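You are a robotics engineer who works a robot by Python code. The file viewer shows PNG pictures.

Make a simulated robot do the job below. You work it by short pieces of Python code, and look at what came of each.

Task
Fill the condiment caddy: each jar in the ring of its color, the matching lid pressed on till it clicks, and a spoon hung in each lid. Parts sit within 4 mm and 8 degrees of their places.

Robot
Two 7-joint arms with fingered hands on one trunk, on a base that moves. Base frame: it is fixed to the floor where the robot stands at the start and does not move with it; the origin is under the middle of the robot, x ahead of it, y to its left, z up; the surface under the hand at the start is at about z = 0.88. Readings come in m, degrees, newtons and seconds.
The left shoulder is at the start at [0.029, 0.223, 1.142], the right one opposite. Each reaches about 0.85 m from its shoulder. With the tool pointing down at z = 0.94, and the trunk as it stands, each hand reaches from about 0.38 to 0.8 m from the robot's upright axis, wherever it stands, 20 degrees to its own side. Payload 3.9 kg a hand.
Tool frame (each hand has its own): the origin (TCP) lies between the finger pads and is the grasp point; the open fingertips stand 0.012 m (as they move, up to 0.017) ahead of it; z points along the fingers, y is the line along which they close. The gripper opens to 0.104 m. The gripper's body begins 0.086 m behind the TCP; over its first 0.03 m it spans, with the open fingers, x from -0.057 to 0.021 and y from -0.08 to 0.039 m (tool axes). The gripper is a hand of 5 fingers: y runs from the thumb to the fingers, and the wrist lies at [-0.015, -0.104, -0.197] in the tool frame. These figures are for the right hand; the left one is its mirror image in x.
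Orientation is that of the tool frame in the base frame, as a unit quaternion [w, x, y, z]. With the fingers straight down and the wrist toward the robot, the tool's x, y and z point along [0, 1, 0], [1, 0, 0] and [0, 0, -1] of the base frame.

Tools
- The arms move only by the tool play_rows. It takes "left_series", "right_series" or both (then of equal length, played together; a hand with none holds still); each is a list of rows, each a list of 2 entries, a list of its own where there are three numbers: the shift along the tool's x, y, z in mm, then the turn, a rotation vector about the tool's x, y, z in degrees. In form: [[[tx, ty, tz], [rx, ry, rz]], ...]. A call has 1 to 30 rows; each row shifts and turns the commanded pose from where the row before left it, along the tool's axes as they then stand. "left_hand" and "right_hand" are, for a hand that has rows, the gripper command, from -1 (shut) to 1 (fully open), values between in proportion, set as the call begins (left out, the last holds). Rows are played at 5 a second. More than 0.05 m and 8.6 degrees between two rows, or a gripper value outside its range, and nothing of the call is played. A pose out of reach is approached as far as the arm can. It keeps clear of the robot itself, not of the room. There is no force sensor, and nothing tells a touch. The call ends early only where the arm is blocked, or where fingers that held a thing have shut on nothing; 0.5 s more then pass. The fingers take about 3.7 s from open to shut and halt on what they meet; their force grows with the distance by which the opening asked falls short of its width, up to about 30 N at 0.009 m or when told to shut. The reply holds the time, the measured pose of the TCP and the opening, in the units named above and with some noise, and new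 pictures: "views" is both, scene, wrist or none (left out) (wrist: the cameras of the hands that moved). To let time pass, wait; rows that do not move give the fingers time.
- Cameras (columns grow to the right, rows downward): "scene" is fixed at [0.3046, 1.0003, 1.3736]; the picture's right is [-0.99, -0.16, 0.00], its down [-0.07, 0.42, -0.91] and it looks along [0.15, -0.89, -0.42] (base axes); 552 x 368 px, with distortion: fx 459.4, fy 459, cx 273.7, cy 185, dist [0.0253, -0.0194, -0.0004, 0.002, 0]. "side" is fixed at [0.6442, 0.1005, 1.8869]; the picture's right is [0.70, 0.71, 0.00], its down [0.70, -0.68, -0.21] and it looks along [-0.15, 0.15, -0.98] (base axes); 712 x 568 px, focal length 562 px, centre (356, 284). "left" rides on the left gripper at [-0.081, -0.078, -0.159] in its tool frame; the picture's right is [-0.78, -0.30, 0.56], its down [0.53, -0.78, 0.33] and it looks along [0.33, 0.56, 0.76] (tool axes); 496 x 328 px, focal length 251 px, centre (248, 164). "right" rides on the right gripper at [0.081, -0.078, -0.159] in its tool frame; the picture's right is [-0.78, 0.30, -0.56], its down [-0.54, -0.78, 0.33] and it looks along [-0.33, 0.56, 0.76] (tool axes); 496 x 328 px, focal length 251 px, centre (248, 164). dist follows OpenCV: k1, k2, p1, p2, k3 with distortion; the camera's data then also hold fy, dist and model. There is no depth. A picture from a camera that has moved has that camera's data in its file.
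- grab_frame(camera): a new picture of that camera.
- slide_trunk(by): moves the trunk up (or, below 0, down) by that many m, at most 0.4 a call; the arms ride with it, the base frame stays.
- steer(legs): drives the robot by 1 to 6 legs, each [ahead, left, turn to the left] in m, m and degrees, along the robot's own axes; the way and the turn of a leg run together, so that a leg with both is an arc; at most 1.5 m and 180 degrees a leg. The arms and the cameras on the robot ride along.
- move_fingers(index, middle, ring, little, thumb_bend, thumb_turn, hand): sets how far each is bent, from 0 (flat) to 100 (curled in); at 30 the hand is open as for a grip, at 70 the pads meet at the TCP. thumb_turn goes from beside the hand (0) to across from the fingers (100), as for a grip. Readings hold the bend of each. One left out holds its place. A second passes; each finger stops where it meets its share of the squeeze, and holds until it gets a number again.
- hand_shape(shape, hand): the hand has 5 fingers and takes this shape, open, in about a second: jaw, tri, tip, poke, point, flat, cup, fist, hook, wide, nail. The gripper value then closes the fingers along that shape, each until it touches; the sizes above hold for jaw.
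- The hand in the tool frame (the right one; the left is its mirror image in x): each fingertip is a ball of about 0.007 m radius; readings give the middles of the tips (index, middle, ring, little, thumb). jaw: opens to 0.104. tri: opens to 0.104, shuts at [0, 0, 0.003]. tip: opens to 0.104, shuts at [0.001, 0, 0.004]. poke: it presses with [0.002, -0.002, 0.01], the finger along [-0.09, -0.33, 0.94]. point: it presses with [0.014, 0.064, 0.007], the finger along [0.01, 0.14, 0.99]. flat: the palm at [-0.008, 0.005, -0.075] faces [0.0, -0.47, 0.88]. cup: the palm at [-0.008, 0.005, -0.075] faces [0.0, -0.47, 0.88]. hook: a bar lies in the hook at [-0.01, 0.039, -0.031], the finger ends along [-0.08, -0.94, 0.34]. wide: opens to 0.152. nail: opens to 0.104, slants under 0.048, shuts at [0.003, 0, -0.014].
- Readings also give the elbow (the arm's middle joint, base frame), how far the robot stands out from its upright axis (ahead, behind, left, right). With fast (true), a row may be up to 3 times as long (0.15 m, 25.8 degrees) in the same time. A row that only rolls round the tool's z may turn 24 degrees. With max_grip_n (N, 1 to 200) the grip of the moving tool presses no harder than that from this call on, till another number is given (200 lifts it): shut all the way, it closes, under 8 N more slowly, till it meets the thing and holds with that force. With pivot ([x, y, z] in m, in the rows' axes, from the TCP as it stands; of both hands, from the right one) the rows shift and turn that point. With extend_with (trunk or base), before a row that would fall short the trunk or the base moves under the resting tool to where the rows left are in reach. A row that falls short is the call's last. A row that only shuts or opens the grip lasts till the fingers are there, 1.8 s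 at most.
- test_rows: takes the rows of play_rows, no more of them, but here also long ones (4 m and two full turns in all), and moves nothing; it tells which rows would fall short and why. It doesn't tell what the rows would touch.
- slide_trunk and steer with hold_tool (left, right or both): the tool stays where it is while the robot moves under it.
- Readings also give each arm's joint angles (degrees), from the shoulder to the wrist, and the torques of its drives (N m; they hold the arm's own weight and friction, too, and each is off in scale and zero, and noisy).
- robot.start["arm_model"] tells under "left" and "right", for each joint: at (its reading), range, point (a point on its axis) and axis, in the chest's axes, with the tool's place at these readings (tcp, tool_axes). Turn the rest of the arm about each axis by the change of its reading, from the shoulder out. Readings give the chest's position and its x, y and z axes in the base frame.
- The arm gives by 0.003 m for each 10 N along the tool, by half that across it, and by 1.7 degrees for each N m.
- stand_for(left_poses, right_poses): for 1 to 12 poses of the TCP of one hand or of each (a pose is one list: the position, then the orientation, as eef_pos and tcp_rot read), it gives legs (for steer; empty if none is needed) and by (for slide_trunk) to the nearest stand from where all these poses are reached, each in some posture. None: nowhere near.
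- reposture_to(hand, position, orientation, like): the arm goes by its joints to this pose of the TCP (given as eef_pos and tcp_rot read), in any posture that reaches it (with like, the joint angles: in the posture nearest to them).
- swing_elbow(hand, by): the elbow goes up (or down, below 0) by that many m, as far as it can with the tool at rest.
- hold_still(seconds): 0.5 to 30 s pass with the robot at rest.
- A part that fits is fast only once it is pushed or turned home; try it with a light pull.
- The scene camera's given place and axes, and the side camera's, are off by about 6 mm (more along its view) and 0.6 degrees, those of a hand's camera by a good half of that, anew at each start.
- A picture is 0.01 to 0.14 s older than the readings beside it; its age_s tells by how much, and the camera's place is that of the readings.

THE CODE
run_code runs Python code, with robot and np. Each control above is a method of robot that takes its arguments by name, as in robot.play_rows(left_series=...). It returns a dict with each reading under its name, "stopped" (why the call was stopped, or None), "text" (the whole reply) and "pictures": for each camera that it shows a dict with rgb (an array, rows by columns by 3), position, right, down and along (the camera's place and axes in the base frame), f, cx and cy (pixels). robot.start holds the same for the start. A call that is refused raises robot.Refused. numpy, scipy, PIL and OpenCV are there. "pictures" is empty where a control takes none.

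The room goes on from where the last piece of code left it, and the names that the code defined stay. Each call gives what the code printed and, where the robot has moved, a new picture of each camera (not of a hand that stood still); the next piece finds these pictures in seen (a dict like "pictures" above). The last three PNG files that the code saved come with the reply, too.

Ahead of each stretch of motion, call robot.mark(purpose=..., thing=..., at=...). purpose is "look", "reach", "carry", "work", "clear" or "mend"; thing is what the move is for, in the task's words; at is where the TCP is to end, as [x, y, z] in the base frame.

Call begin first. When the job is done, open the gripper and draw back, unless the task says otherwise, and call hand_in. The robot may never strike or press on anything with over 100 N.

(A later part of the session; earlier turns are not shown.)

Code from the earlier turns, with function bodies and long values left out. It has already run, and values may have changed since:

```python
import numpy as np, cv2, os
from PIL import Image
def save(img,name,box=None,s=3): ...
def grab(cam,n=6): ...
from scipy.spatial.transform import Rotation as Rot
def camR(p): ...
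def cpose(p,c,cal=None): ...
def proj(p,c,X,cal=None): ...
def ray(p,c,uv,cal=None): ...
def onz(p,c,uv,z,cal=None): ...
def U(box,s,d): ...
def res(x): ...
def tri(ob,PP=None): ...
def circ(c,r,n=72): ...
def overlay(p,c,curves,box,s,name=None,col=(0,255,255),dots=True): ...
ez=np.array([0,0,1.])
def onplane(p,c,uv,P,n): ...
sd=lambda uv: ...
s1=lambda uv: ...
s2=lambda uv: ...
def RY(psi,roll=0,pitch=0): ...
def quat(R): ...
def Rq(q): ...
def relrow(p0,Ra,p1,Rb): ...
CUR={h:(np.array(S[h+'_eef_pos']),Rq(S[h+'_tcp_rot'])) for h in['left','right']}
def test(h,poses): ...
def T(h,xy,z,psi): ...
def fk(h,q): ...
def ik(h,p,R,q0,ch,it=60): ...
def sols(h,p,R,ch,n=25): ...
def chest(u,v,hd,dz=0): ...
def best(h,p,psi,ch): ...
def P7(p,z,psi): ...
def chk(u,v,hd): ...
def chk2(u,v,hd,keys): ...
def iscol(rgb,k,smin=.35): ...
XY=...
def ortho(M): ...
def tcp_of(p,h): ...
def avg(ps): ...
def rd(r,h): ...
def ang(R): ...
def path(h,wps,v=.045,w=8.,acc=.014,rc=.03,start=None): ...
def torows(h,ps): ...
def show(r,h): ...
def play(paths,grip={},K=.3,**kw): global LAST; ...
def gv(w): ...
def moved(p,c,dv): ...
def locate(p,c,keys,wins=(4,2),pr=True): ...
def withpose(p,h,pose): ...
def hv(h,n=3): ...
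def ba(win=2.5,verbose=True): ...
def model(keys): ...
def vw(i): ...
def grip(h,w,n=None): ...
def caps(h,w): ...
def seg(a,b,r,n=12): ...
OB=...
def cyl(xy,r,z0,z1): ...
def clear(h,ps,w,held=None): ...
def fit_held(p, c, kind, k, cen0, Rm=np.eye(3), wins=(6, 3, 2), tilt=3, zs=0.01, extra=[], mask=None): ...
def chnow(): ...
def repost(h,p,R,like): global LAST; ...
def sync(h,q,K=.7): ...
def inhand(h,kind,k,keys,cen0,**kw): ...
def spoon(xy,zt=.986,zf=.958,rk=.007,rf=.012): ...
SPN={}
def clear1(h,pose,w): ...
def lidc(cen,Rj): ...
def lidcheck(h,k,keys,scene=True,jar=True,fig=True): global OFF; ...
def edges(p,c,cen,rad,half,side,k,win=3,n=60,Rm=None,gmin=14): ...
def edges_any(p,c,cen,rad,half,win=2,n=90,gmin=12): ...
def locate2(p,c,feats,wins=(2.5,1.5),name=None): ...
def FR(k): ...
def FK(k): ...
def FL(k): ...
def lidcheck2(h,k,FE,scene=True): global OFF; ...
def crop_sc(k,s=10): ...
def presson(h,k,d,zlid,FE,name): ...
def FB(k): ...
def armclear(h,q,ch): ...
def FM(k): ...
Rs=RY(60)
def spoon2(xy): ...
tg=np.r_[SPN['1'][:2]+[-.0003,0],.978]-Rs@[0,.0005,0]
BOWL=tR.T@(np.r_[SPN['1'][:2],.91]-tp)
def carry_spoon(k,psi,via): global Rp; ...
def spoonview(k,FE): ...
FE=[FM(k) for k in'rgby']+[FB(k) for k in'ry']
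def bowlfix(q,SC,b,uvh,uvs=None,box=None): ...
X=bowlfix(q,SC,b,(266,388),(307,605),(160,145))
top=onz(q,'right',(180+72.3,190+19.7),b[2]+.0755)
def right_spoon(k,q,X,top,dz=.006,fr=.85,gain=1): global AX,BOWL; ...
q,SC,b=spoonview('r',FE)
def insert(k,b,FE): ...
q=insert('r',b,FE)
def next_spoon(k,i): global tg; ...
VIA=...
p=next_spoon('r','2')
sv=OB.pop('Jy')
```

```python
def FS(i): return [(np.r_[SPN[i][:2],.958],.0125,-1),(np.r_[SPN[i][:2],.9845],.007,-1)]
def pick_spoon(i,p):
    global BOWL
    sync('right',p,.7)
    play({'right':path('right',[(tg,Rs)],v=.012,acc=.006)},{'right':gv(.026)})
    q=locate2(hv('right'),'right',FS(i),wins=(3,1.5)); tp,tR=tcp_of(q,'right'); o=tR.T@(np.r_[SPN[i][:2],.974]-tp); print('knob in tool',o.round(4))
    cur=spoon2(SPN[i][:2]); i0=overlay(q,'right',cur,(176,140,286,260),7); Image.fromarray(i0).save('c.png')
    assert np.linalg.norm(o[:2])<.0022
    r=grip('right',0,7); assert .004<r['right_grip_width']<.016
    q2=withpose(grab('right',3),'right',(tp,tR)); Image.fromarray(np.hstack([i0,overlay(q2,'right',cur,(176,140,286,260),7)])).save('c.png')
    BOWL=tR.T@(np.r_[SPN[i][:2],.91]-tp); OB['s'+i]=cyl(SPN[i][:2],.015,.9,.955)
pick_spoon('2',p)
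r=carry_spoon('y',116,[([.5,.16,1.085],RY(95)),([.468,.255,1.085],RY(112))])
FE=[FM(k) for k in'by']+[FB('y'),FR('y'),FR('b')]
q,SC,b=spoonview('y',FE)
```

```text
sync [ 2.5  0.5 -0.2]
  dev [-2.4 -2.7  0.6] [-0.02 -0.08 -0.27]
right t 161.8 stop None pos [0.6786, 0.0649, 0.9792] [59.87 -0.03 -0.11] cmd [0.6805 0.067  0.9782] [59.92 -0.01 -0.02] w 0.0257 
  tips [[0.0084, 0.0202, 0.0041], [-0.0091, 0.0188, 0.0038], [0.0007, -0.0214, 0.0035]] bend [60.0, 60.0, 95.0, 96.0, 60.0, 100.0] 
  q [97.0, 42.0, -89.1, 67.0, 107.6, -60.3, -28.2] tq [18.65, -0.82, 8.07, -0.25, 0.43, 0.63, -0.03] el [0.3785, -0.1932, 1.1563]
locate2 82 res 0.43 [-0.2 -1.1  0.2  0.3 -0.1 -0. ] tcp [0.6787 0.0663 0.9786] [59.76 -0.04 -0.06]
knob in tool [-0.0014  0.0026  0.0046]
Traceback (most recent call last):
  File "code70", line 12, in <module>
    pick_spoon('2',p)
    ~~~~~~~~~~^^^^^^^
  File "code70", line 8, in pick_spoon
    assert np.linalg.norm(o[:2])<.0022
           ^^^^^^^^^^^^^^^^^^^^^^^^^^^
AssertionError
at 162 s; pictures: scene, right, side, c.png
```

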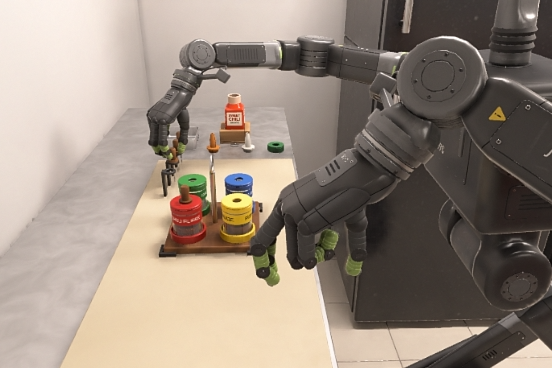

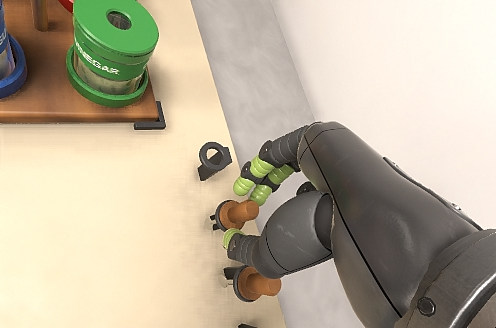

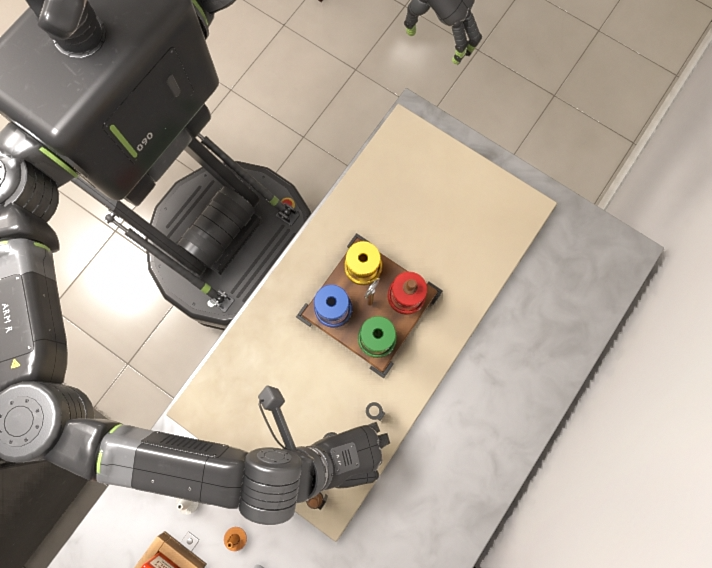

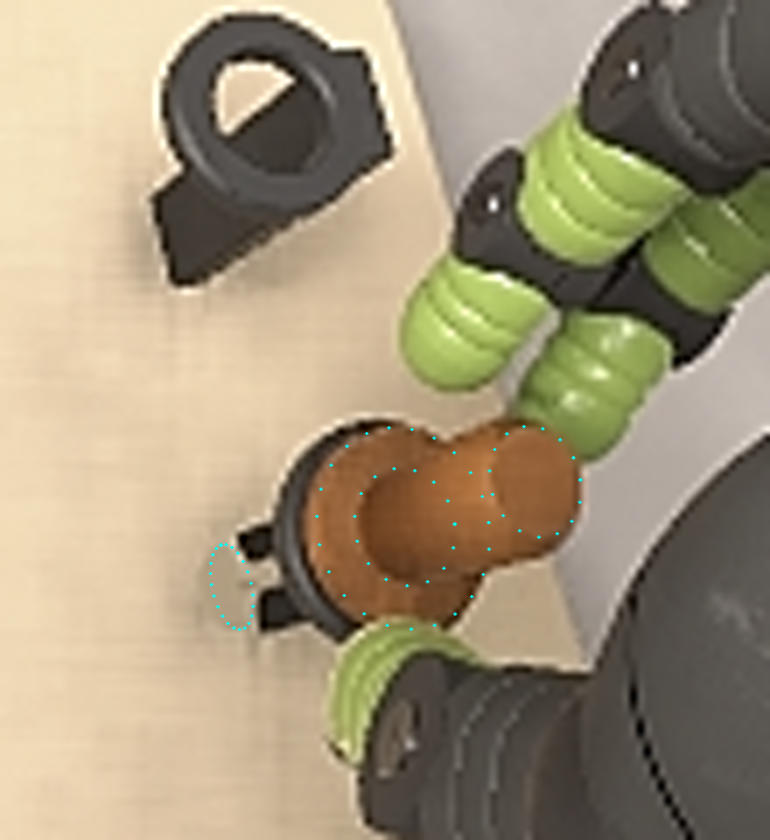

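```python
def close_spoon(i,d):
    global BOWL
    p0,Rc=CUR['right']; pn=(p0+np.r_[d,0],Rc)
    r=play({'right':[pn]*5},{'right':-1},max_grip_n=7,K=0); assert .004<r['right_grip_width']<.012
    q=locate2(hv('right'),'right',[FM('g'),FB('g'),FB('b')]+FS(i)[:1],wins=(3,1.5)); tp,tR=tcp_of(q,'right'); sync('right',q,.7)
    overlay(q,'right',spoon2(SPN[i][:2]),(176,140,286,260),7,'c.png')
    BOWL=tR.T@(np.r_[SPN[i][:2],.91]-tp); print('BOWL',BOWL.round(4)); assert np.linalg.norm(BOWL[:2])<.0025
    OB['s'+i]=cyl(SPN[i][:2],.015,.9,.955)
close_spoon('2',[.0022,.0012])
r=carry_spoon('y',116,[([.5,.16,1.085],RY(95)),([.468,.255,1.085],RY(112))])
FE=[FM(k) for k in'by']+[FB('y'),FR('y'),FR('b')]
q,SC,b=spoonview('y',FE)
```

```text
dev [-0.8 -1.2 -0.1] [-0.02 -0.06 -0.11]
right t 163.3 stop None pos [0.6813, 0.0666, 0.9778] [59.87 -0.03 -0.11] cmd [0.6827 0.0682 0.9782] [59.92 -0.01 -0.02] w 0.0066 
  tips [[0.0087, 0.0099, 0.0038], [-0.0085, 0.009, 0.0044], [0.001, -0.0124, 0.0035]] bend [67.0, 67.0, 98.0, 100.0, 67.0, 100.0] 
  q [96.9, 41.5, -89.0, 66.2, 107.6, -60.5, -28.5] tq [19.28, -0.27, 7.8, 0.01, 0.43, 0.67, 0.02] el [0.3816, -0.1906, 1.1555]
locate2 97 res 0.33 [-0.2 -0.3 -0.7  0.2 -0.4  0.3] tcp [0.6812 0.0672 0.9785] [59.81 -0.02 -0.02]
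sync [-1.5 -1.   0.3]
BOWL [0.0003 0.0005 0.0685]
clear right {'post': 0.033, 's3': 0.02, 'Jb': 0.029, 's1': 0.023, 'Jy': 0.019}
  dev [ 0.  -0.2 -2.8] [-0.28  0.07 -0.01]
right t 167.9 stop None pos [0.4811, 0.2826, 1.0602] [116.02   0.31   0.19] cmd [0.4816 0.2831 1.062 ] [116.   0.   0.] w 0.0065 
  tips [[0.0087, 0.0099, 0.0038], [-0.0085, 0.009, 0.0044], [0.0005, -0.0115, 0.0024]] bend [68.0, 68.0, 100.0, 100.0, 68.0, 100.0] 
  q [101.5, 19.9, -80.7, 77.2, 121.5, -77.7, -46.9] tq [19.36, 0.17, 7.53, -0.33, 0.6, 0.55, 0.01] el [0.4141, -0.0689, 1.1873]
locate2 138 res 0.4 [-0.1 -0.9 -0.1  0.4  0.   0.2] tcp [0.4807 0.2833 1.0596] [115.99   0.17   0.21]
bowl [0.4801 0.2834 0.9911] hole-bowl [1. 0.]
px in crop 269.4568777668695 349.1595862000244
scene box (np.int64(212), np.int64(145), np.int64(262), np.int64(215)) [300.89747163 601.24777845]
at 168 s; pictures: scene, right, side, c.png, a.png, b.png
```

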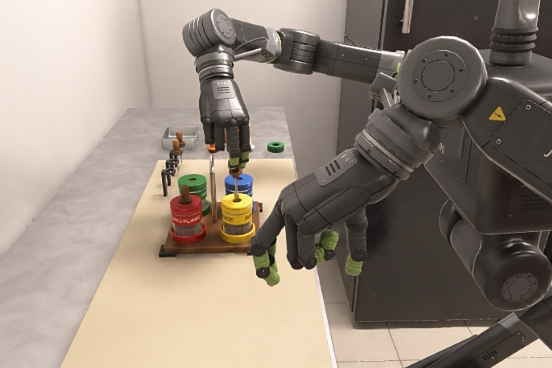

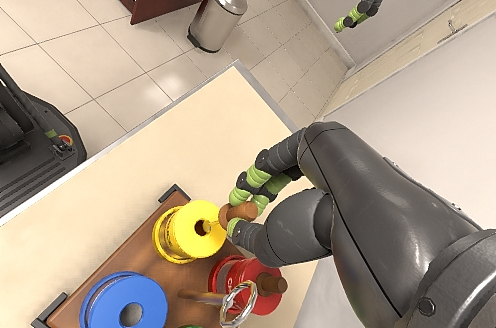

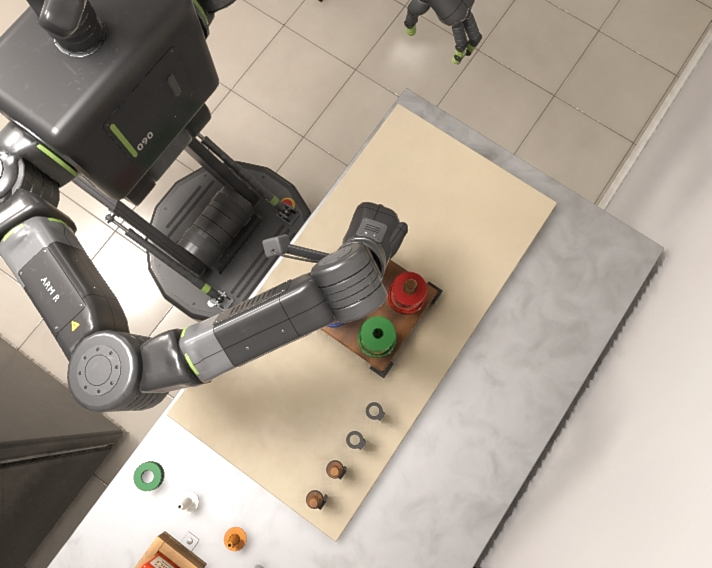

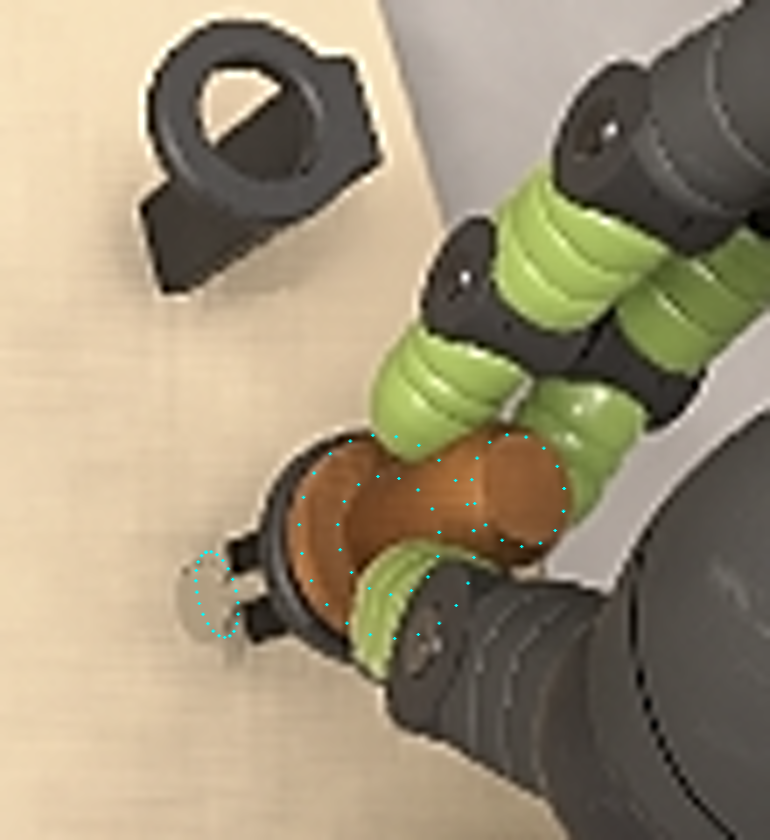

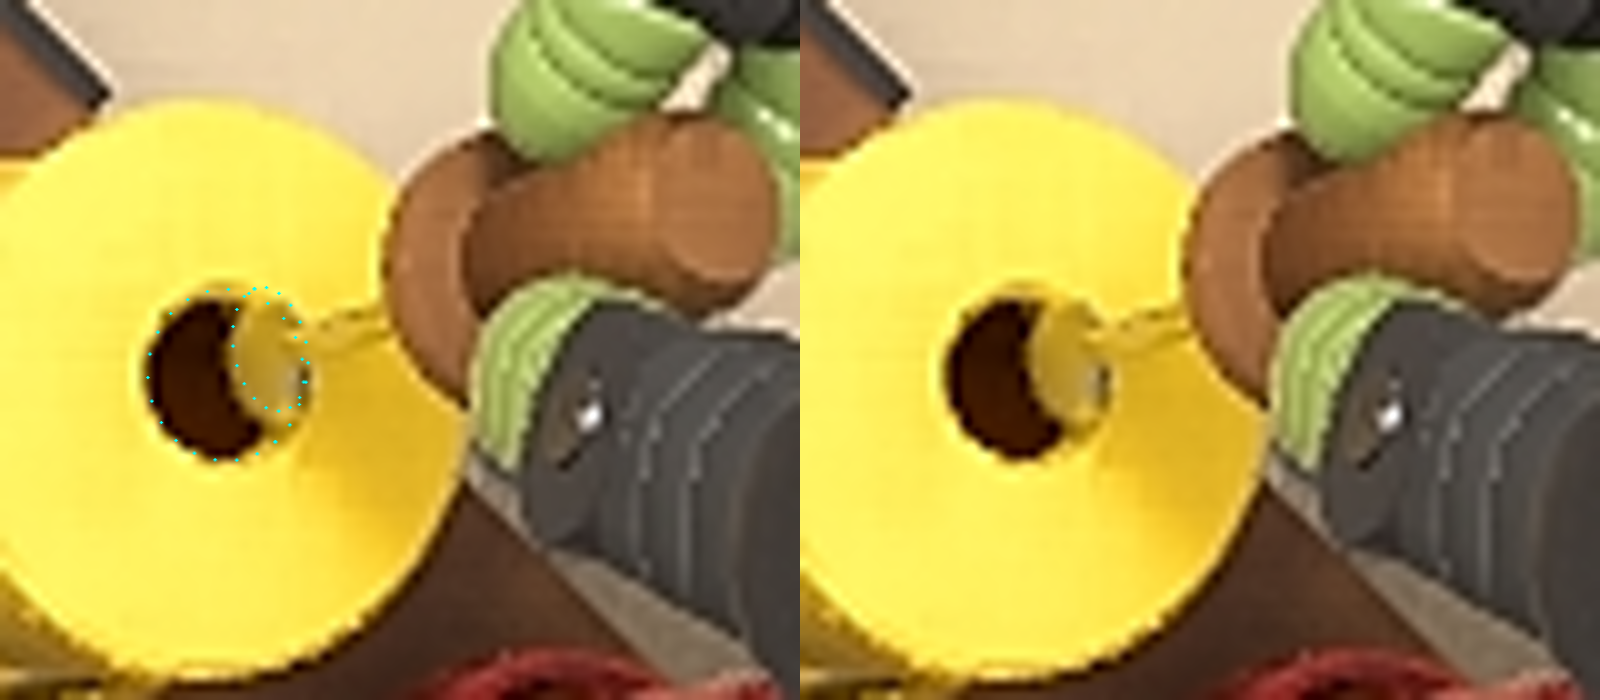

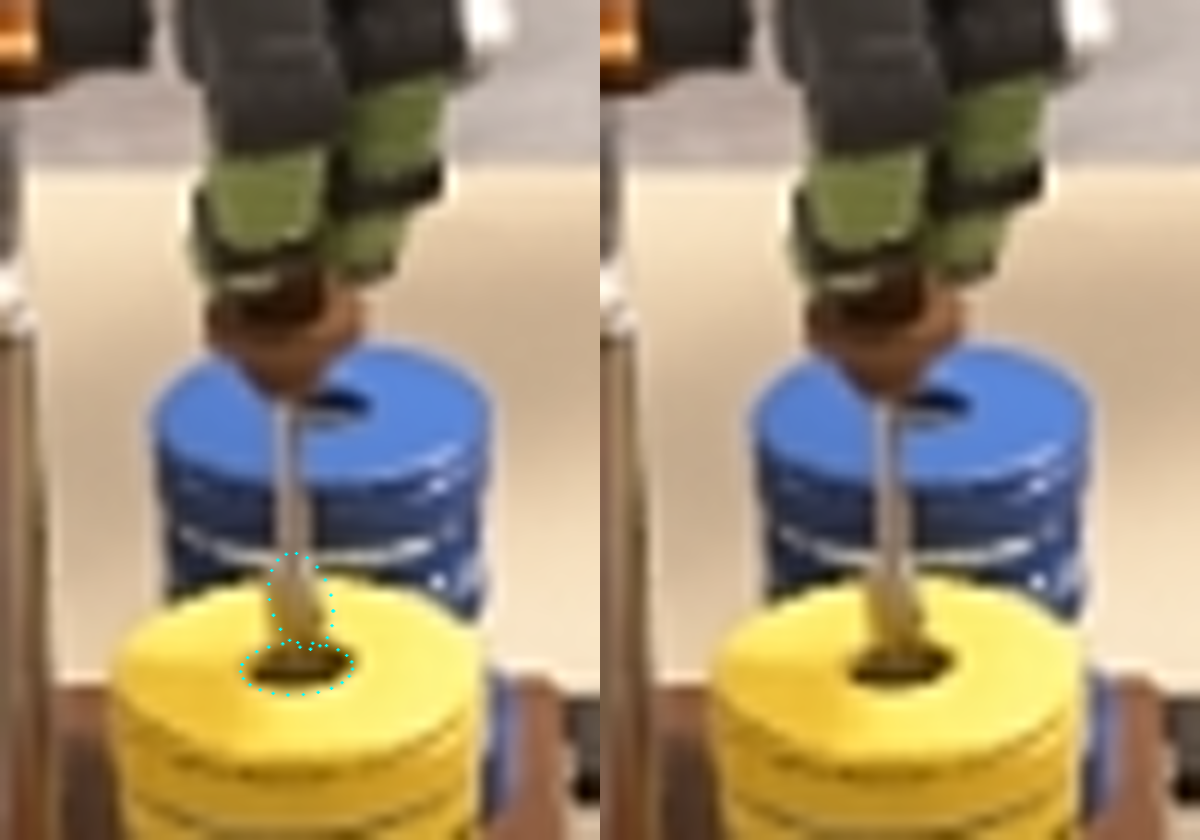

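```python
X=bowlfix(q,SC,b,(269,361),(295,600),(212,145)); print('hole-bowl',((XY['Ky']-X[:2])*1000).round(1))
top=onz(q,'right',(180+71.5,190+20.0),b[2]+.0755); print('tilt',np.degrees((top-X)[:2]/.0755))
assert np.linalg.norm(XY['Ky']-X[:2])<.0016
X[2]+=.001
q=insert('y',X,FE)
```

```text
hand only [0.481  0.2827 0.9911]
both [0.4811 0.2827 0.991 ] [ 0.   0.   0.  -0.1 -0.1]
hole-bowl [0.1 0.7]
tilt [-0.06796825  1.54674143]
clear right {'post': 0.02, 'Jb': 0.038}
  dev [ 0.3  1.5 -0.4] [-0.23 -0.15 -0.03]
right t 170.2 stop None pos [0.4818, 0.2844, 1.0049] [116.01   0.36  -0.03] cmd [0.4817 0.2835 1.0045] [116.   0.   0.] w 0.0066 
  tips [[0.0087, 0.0099, 0.0038], [-0.0085, 0.009, 0.0044], [0.0005, -0.0115, 0.0024]] bend [68.0, 68.0, 100.0, 100.0, 68.0, 100.0] 
  q [96.7, 21.2, -83.4, 80.3, 118.4, -72.6, -48.5] tq [17.29, -0.45, 7.29, 0.26, 0.46, 0.62, 0.02] el [0.4172, -0.0813, 1.1607]
locate2 119 res 0.57 [-1.6 -0.7 -0.3  0.5  0.   0.4] tcp [0.4803 0.2843 1.0037] [115.96   0.21   0.  ]
sync [-1.4  0.8 -0.8]
at 170 s; pictures: scene, right, side, a.png
```

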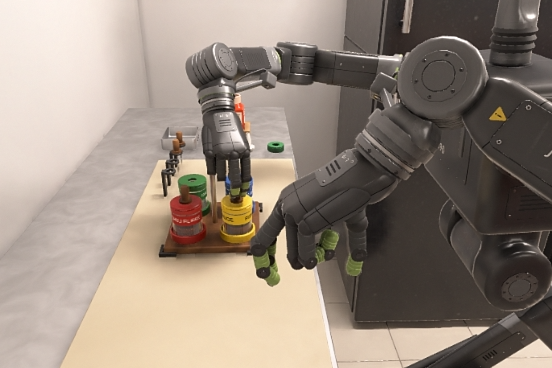

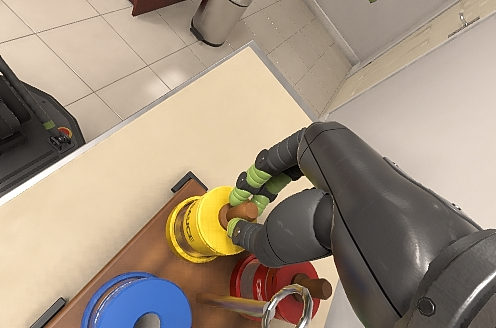

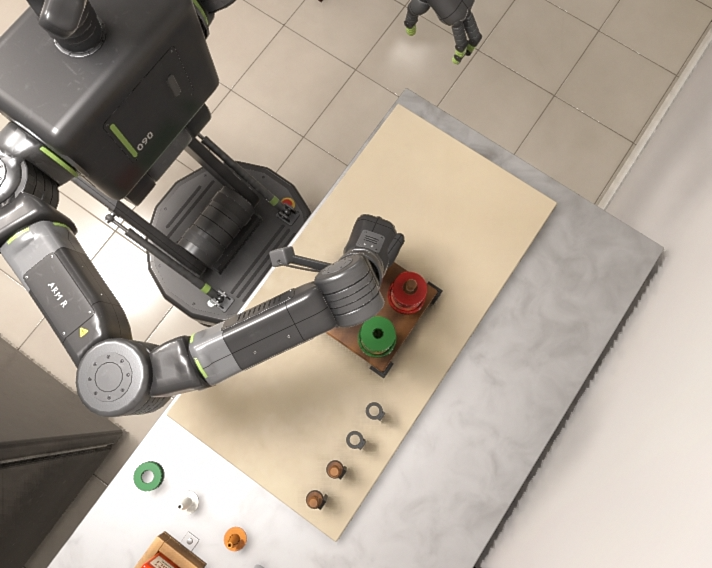

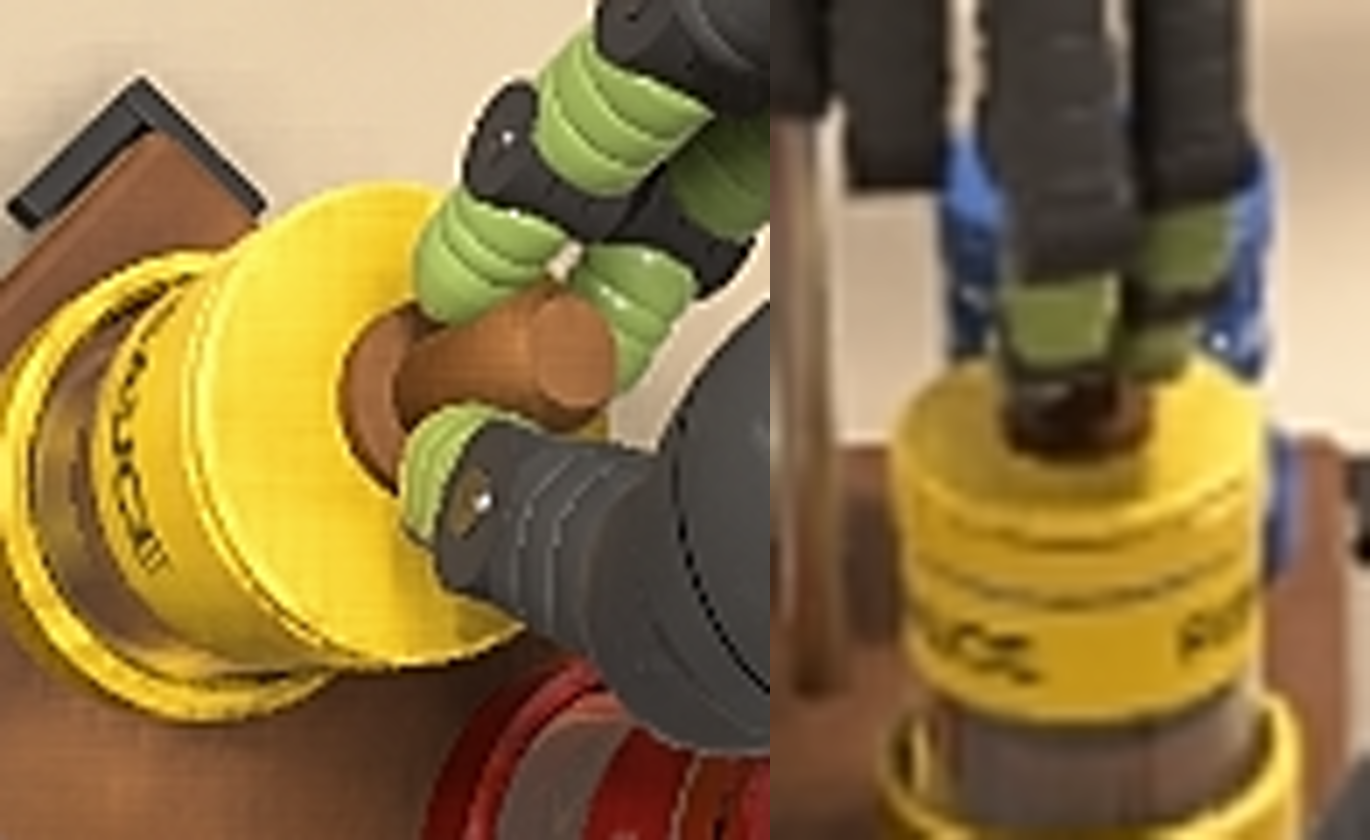

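```python
def next_spoon(k,i,via):
    global tg
    p0,Rc=CUR['right']
    robot.mark(purpose='clear',thing='spoon',at=list(map(float,p0)))
    play({'right':[(p0-.0007*ez,Rc)]*3},{'right':gv(.03)})
    OB['S'+k]=seg([*XY['K'+k],.985],[*XY['K'+k],1.004],.0075)
    tg=np.r_[SPN[i][:2],.978]
    robot.mark(purpose='reach',thing='spoon',at=list(map(float,tg)))
    ps=path('right',[(p0+[0,0,.045],Rc)]+via+[([*tg[:2],1.04],Rs),([*tg[:2],1.0],Rs)],rc=.02,acc=.011)[:-1]
    z0=ps[-1][0][2]; ps+=[(np.r_[tg[:2],.978+f*(z0-.978)],Rs) for f in(.6,.3,.1,0)]
    assert clear('right',ps,.03)>.002
    play({'right':ps},K=.2)
    SC=grab('scene',6); overlay(SC,'scene',sum([spoon(XY['K'+kk],1.01,.9825) for kk in'rgby' if 'S'+kk in OB],[]),(155,150,275,255),9,'b.png')
    q=locate2(hv('right'),'right',FS(i),wins=(3,1.5)); tp,tR=tcp_of(q,'right'); d=SPN[i][:2]-tp[:2]; print('knob - tcp',d.round(4))
    overlay(q,'right',spoon2(SPN[i][:2]),(176,140,286,260),7,'c.png'); assert np.linalg.norm(d)<.004
    return d
d=next_spoon('y','3',[([.47,.25,1.09],RY(112)),([.55,.15,1.09],RY(90))])
close_spoon('3',.6*d)
r=carry_spoon('g',60,[])
FE=[FM(k) for k in'rgby']+[FB(k) for k in'gb']
q,SC,b=spoonview('g',FE)
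```

```text
dev [ 1.9  0.2 -1.1] [-0.15 -0.16 -0.04]
right t 171.9 stop None pos [0.4823, 0.2837, 1.0024] [116.01   0.36  -0.03] cmd [0.4813 0.2841 1.0029] [115.97   0.17  -0.02] w 0.0294 
  tips [[0.0088, 0.0218, 0.0047], [-0.0077, 0.0218, 0.0048], [0.0, -0.0228, 0.0024]] bend [59.0, 59.0, 96.0, 96.0, 59.0, 100.0] 
  q [96.6, 21.2, -83.4, 80.3, 118.3, -72.5, -48.6] tq [19.11, -0.49, 8.05, 0.06, 0.63, 0.48, 0.02] el [0.4172, -0.08, 1.1603]
clear right {'post': 0.02, 's3': 0.006, 's4': 0.019, 'Jb': 0.038, 's2': 0.018, 'Jy': 0.01, 'Sy': 0.005}
  dev [ 0.6 -0.5  1. ] [ 0.25 -0.11  0.13]
right t 175.9 stop None pos [0.6923, 0.0133, 0.9797] [60.2  -0.33  0.09] cmd [0.6915 0.0147 0.9782] [60.03 -0.06  0.01] w 0.0295 
  tips [[0.0088, 0.0218, 0.0047], [-0.0077, 0.0218, 0.0048], [0.0, -0.0228, 0.0024]] bend [59.0, 59.0, 95.0, 96.0, 59.0, 100.0] 
  q [95.6, 44.6, -86.3, 61.2, 110.2, -64.2, -37.2] tq [18.89, -0.21, 7.17, 0.46, 0.45, 0.67, 0.06] el [0.3773, -0.2048, 1.1512]
locate2 79 res 0.35 [-0.9 -1.1  0.4  0.4 -0.4  0.1] tcp [0.6913 0.0157 0.9785] [60.17 -0.3   0.08]
knob - tcp [ 0.0002 -0.001 ]
  dev [ 1.3 -0.4  0.1] [ 0.15 -0.06  0.11]
right t 178.7 stop None pos [0.6923, 0.014, 0.9784] [60.2  -0.22  0.06] cmd [0.6916 0.0141 0.9782] [60.03 -0.06  0.01] w 0.0059 
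  tips [[0.0084, 0.0108, 0.0044], [-0.0097, 0.0113, 0.0039], [-0.0007, -0.012, 0.0034]] bend [66.0, 67.0, 100.0, 100.0, 68.0, 100.0] 
  q [95.6, 44.6, -86.3, 61.1, 110.3, -64.3, -37.3] tq [18.83, -1.0, 7.41, 0.21, 0.52, 0.67, 0.01] el [0.3773, -0.2048, 1.1512]
locate2 77 res 0.33 [-1.2 -0.7 -0.1  0.3 -0.7 -0.1] tcp [0.6916 0.0146 0.9778] [60.19 -0.19  0.09]
sync [-0.   0.5 -0.4]
BOWL [ 0.0002 -0.0001  0.0678]
clear right {'post': 0.04, 's4': 0.02, 'Jg': 0.021, 's2': 0.022}
  dev [ 0.3  0.1 -0.6] [ 0.17 -0.1   0.17]
right t 183.6 stop None pos [0.5886, 0.2099, 1.0616] [60.2  -0.22  0.06] cmd [0.5886 0.2114 1.0613] [60.  0.  0.] w 0.009 
  tips [[0.0084, 0.0108, 0.0044], [-0.0097, 0.0113, 0.0039], [-0.0012, -0.0114, 0.003]] bend [68.0, 67.0, 100.0, 100.0, 67.0, 100.0] 
  q [108.3, 32.9, -91.3, 84.3, 100.0, -60.7, 2.6] tq [18.14, -0.75, 8.11, -1.11, 0.1, 0.76, -0.01] el [0.3958, -0.1442, 1.2132]
locate2 261 res 0.34 [ 0.4  0.5  0.4 -0.1 -0.5 -0.4] tcp [0.5892 0.211  1.0604] [60.22 -0.13  0.02]
bowl [0.5891 0.2111 0.9926] hole-bowl [-0.7  0.2]
px in crop 271.10978367800357 354.78080733921814
scene box (np.int64(166), np.int64(124), np.int64(216), np.int64(194)) [304.42413343 600.36570193]
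at 184 s; pictures: scene, right, side, c.png, a.png, b.png
```

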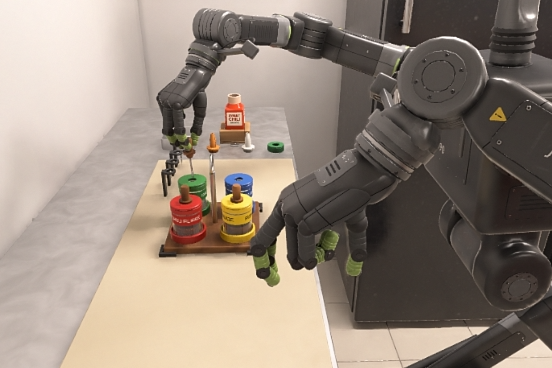

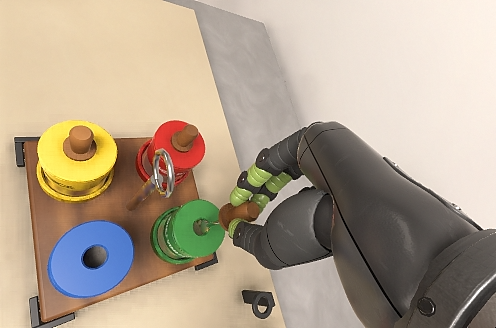

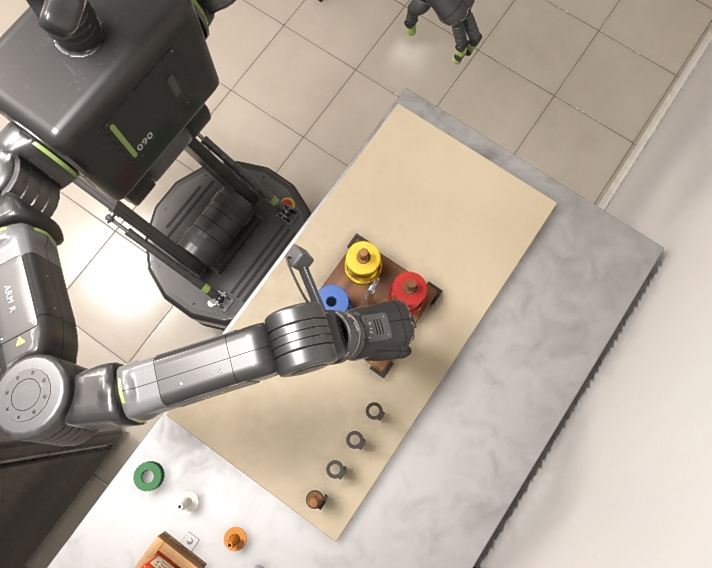

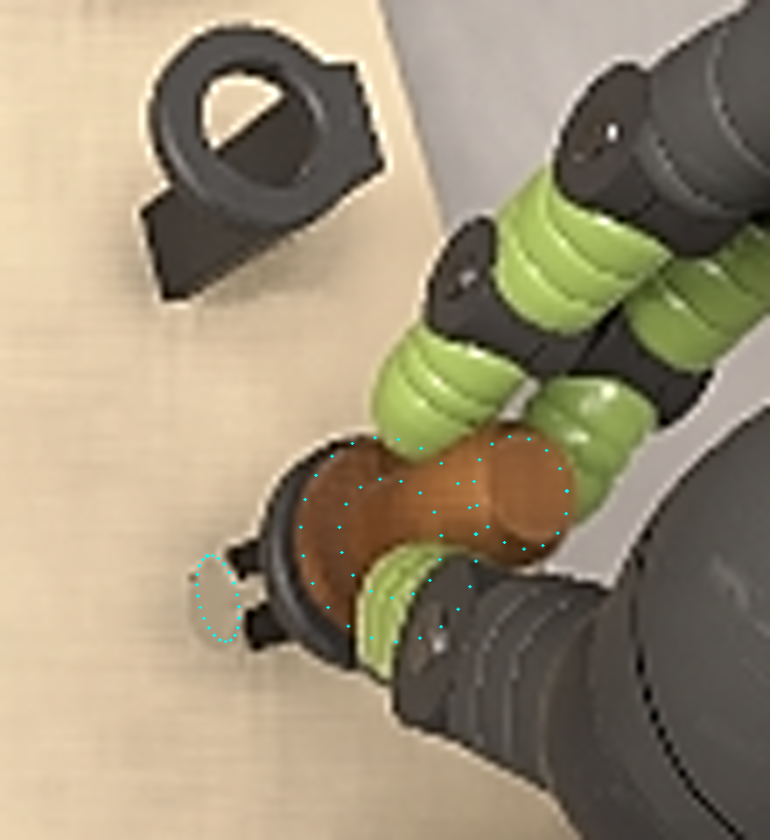

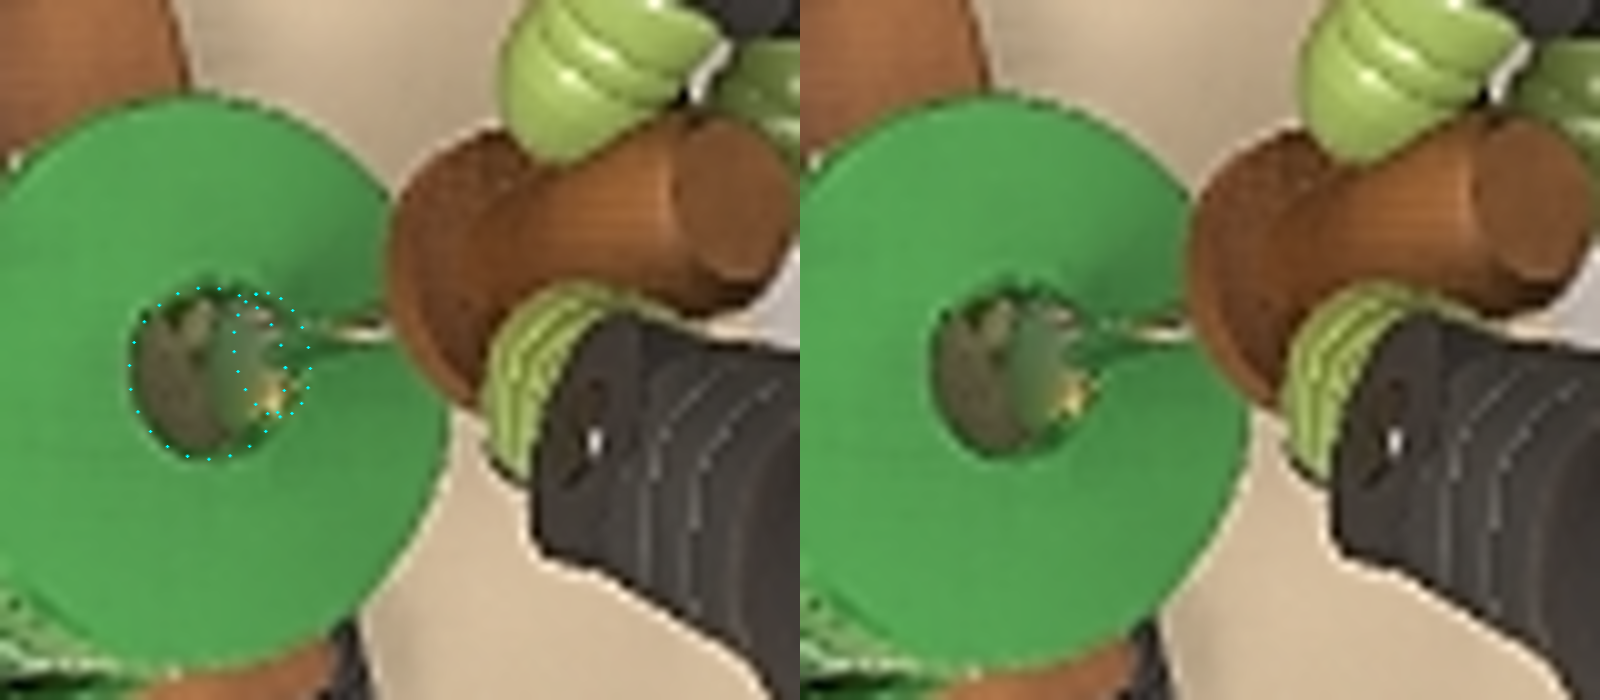

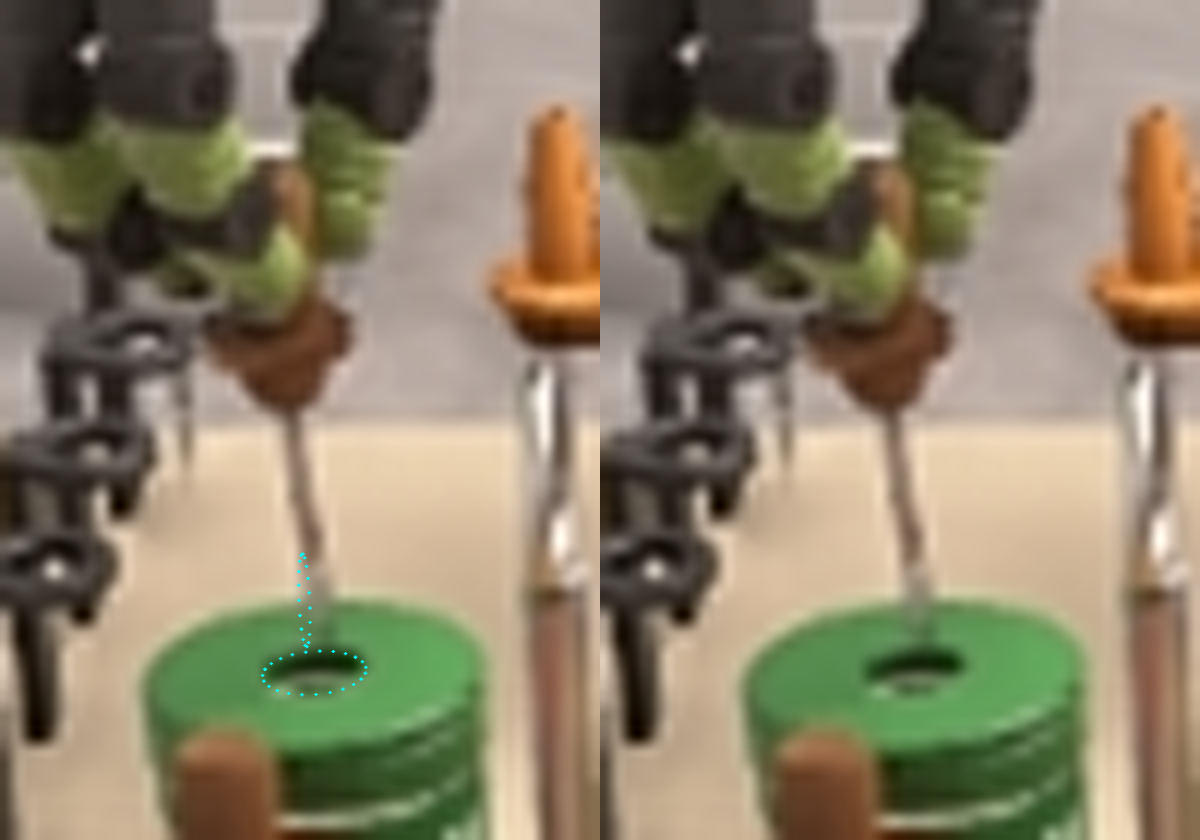

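```python
X=bowlfix(q,SC,b,(249,364),(320,600),(166,124)); print('hole-bowl',((XY['Kg']-X[:2])*1000).round(1))
top=onz(q,'right',(180+73.0,190+19.8),b[2]+.0755); print('tilt',np.degrees((top-X)[:2]/.0755))
right_spoon('g',q,X,top,dz=.005)
q,SC,b=spoonview('g',FE); assert np.linalg.norm(XY['Kg']-b[:2])<.0018
b[2]+=.0007
q=insert('g',b,FE)
```

```text
hand only [0.5867 0.2103 0.9926]
both [0.5867 0.2103 0.9926] [-0.1  0.  -0.1 -0.1  0. ]
hole-bowl [1.7 1. ]
tilt [3.56691079 0.95031822]
  dev [ 0.9  0.3 -0.8] [ 0.03  0.21 -0.11]
right t 184.7 stop None pos [0.5879, 0.2112, 1.0551] [60.13 -2.17 -1.91] cmd [0.5873 0.2111 1.0554] [60.27 -2.34 -2.21] w 0.0067 
  tips [[0.0084, 0.0108, 0.0044], [-0.0097, 0.0113, 0.0039], [-0.0001, -0.0123, 0.0041]] bend [68.0, 67.0, 100.0, 100.0, 68.0, 100.0] 
  q [108.0, 34.6, -91.9, 88.0, 96.5, -57.6, 4.7] tq [18.61, -1.54, 8.38, -1.63, 0.09, 0.68, 0.04] el [0.391, -0.1542, 1.209]
locate2 254 res 0.42 [ 0.1  0.7 -0.3  0.3 -0.9 -0.7] tcp [0.588  0.2107 1.0545] [60.26 -2.19 -1.97]
bowl [0.5887 0.2109 0.9867] hole-bowl [-0.4  0.4]
px in crop 248.87857609308327 364.6202550395964
scene box (np.int64(166), np.int64(126), np.int64(216), np.int64(196)) [309.7986834 608.5212763]
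clear right {'Jr': 0.039}
  dev [1.1 0.9 0.7] [ 0.1   0.1  -0.09]
right t 186.7 stop None pos [0.5876, 0.2113, 1.0037] [60.25 -2.34 -2.11] cmd [0.5871 0.2113 1.0025] [60.27 -2.34 -2.21] w 0.0065 
  tips [[0.0084, 0.0099, 0.0032], [-0.0097, 0.0113, 0.0039], [-0.0013, -0.0125, 0.0027]] bend [68.0, 67.0, 100.0, 100.0, 68.0, 100.0] 
  q [103.7, 35.4, -94.8, 90.5, 92.1, -52.0, 6.4] tq [16.74, -0.65, 7.36, -0.64, -0.01, 0.51, 0.01] el [0.3952, -0.1582, 1.1935]
locate2 245 res 0.5 [ 0.7  0.8 -1.1  0.5 -2.  -0.9] tcp [0.5876 0.2112 1.0038] [60.36 -2.25 -1.95]
sync [ 0.5 -0.1  1.2]
at 187 s; pictures: scene, right, side, b.png, a.png
```

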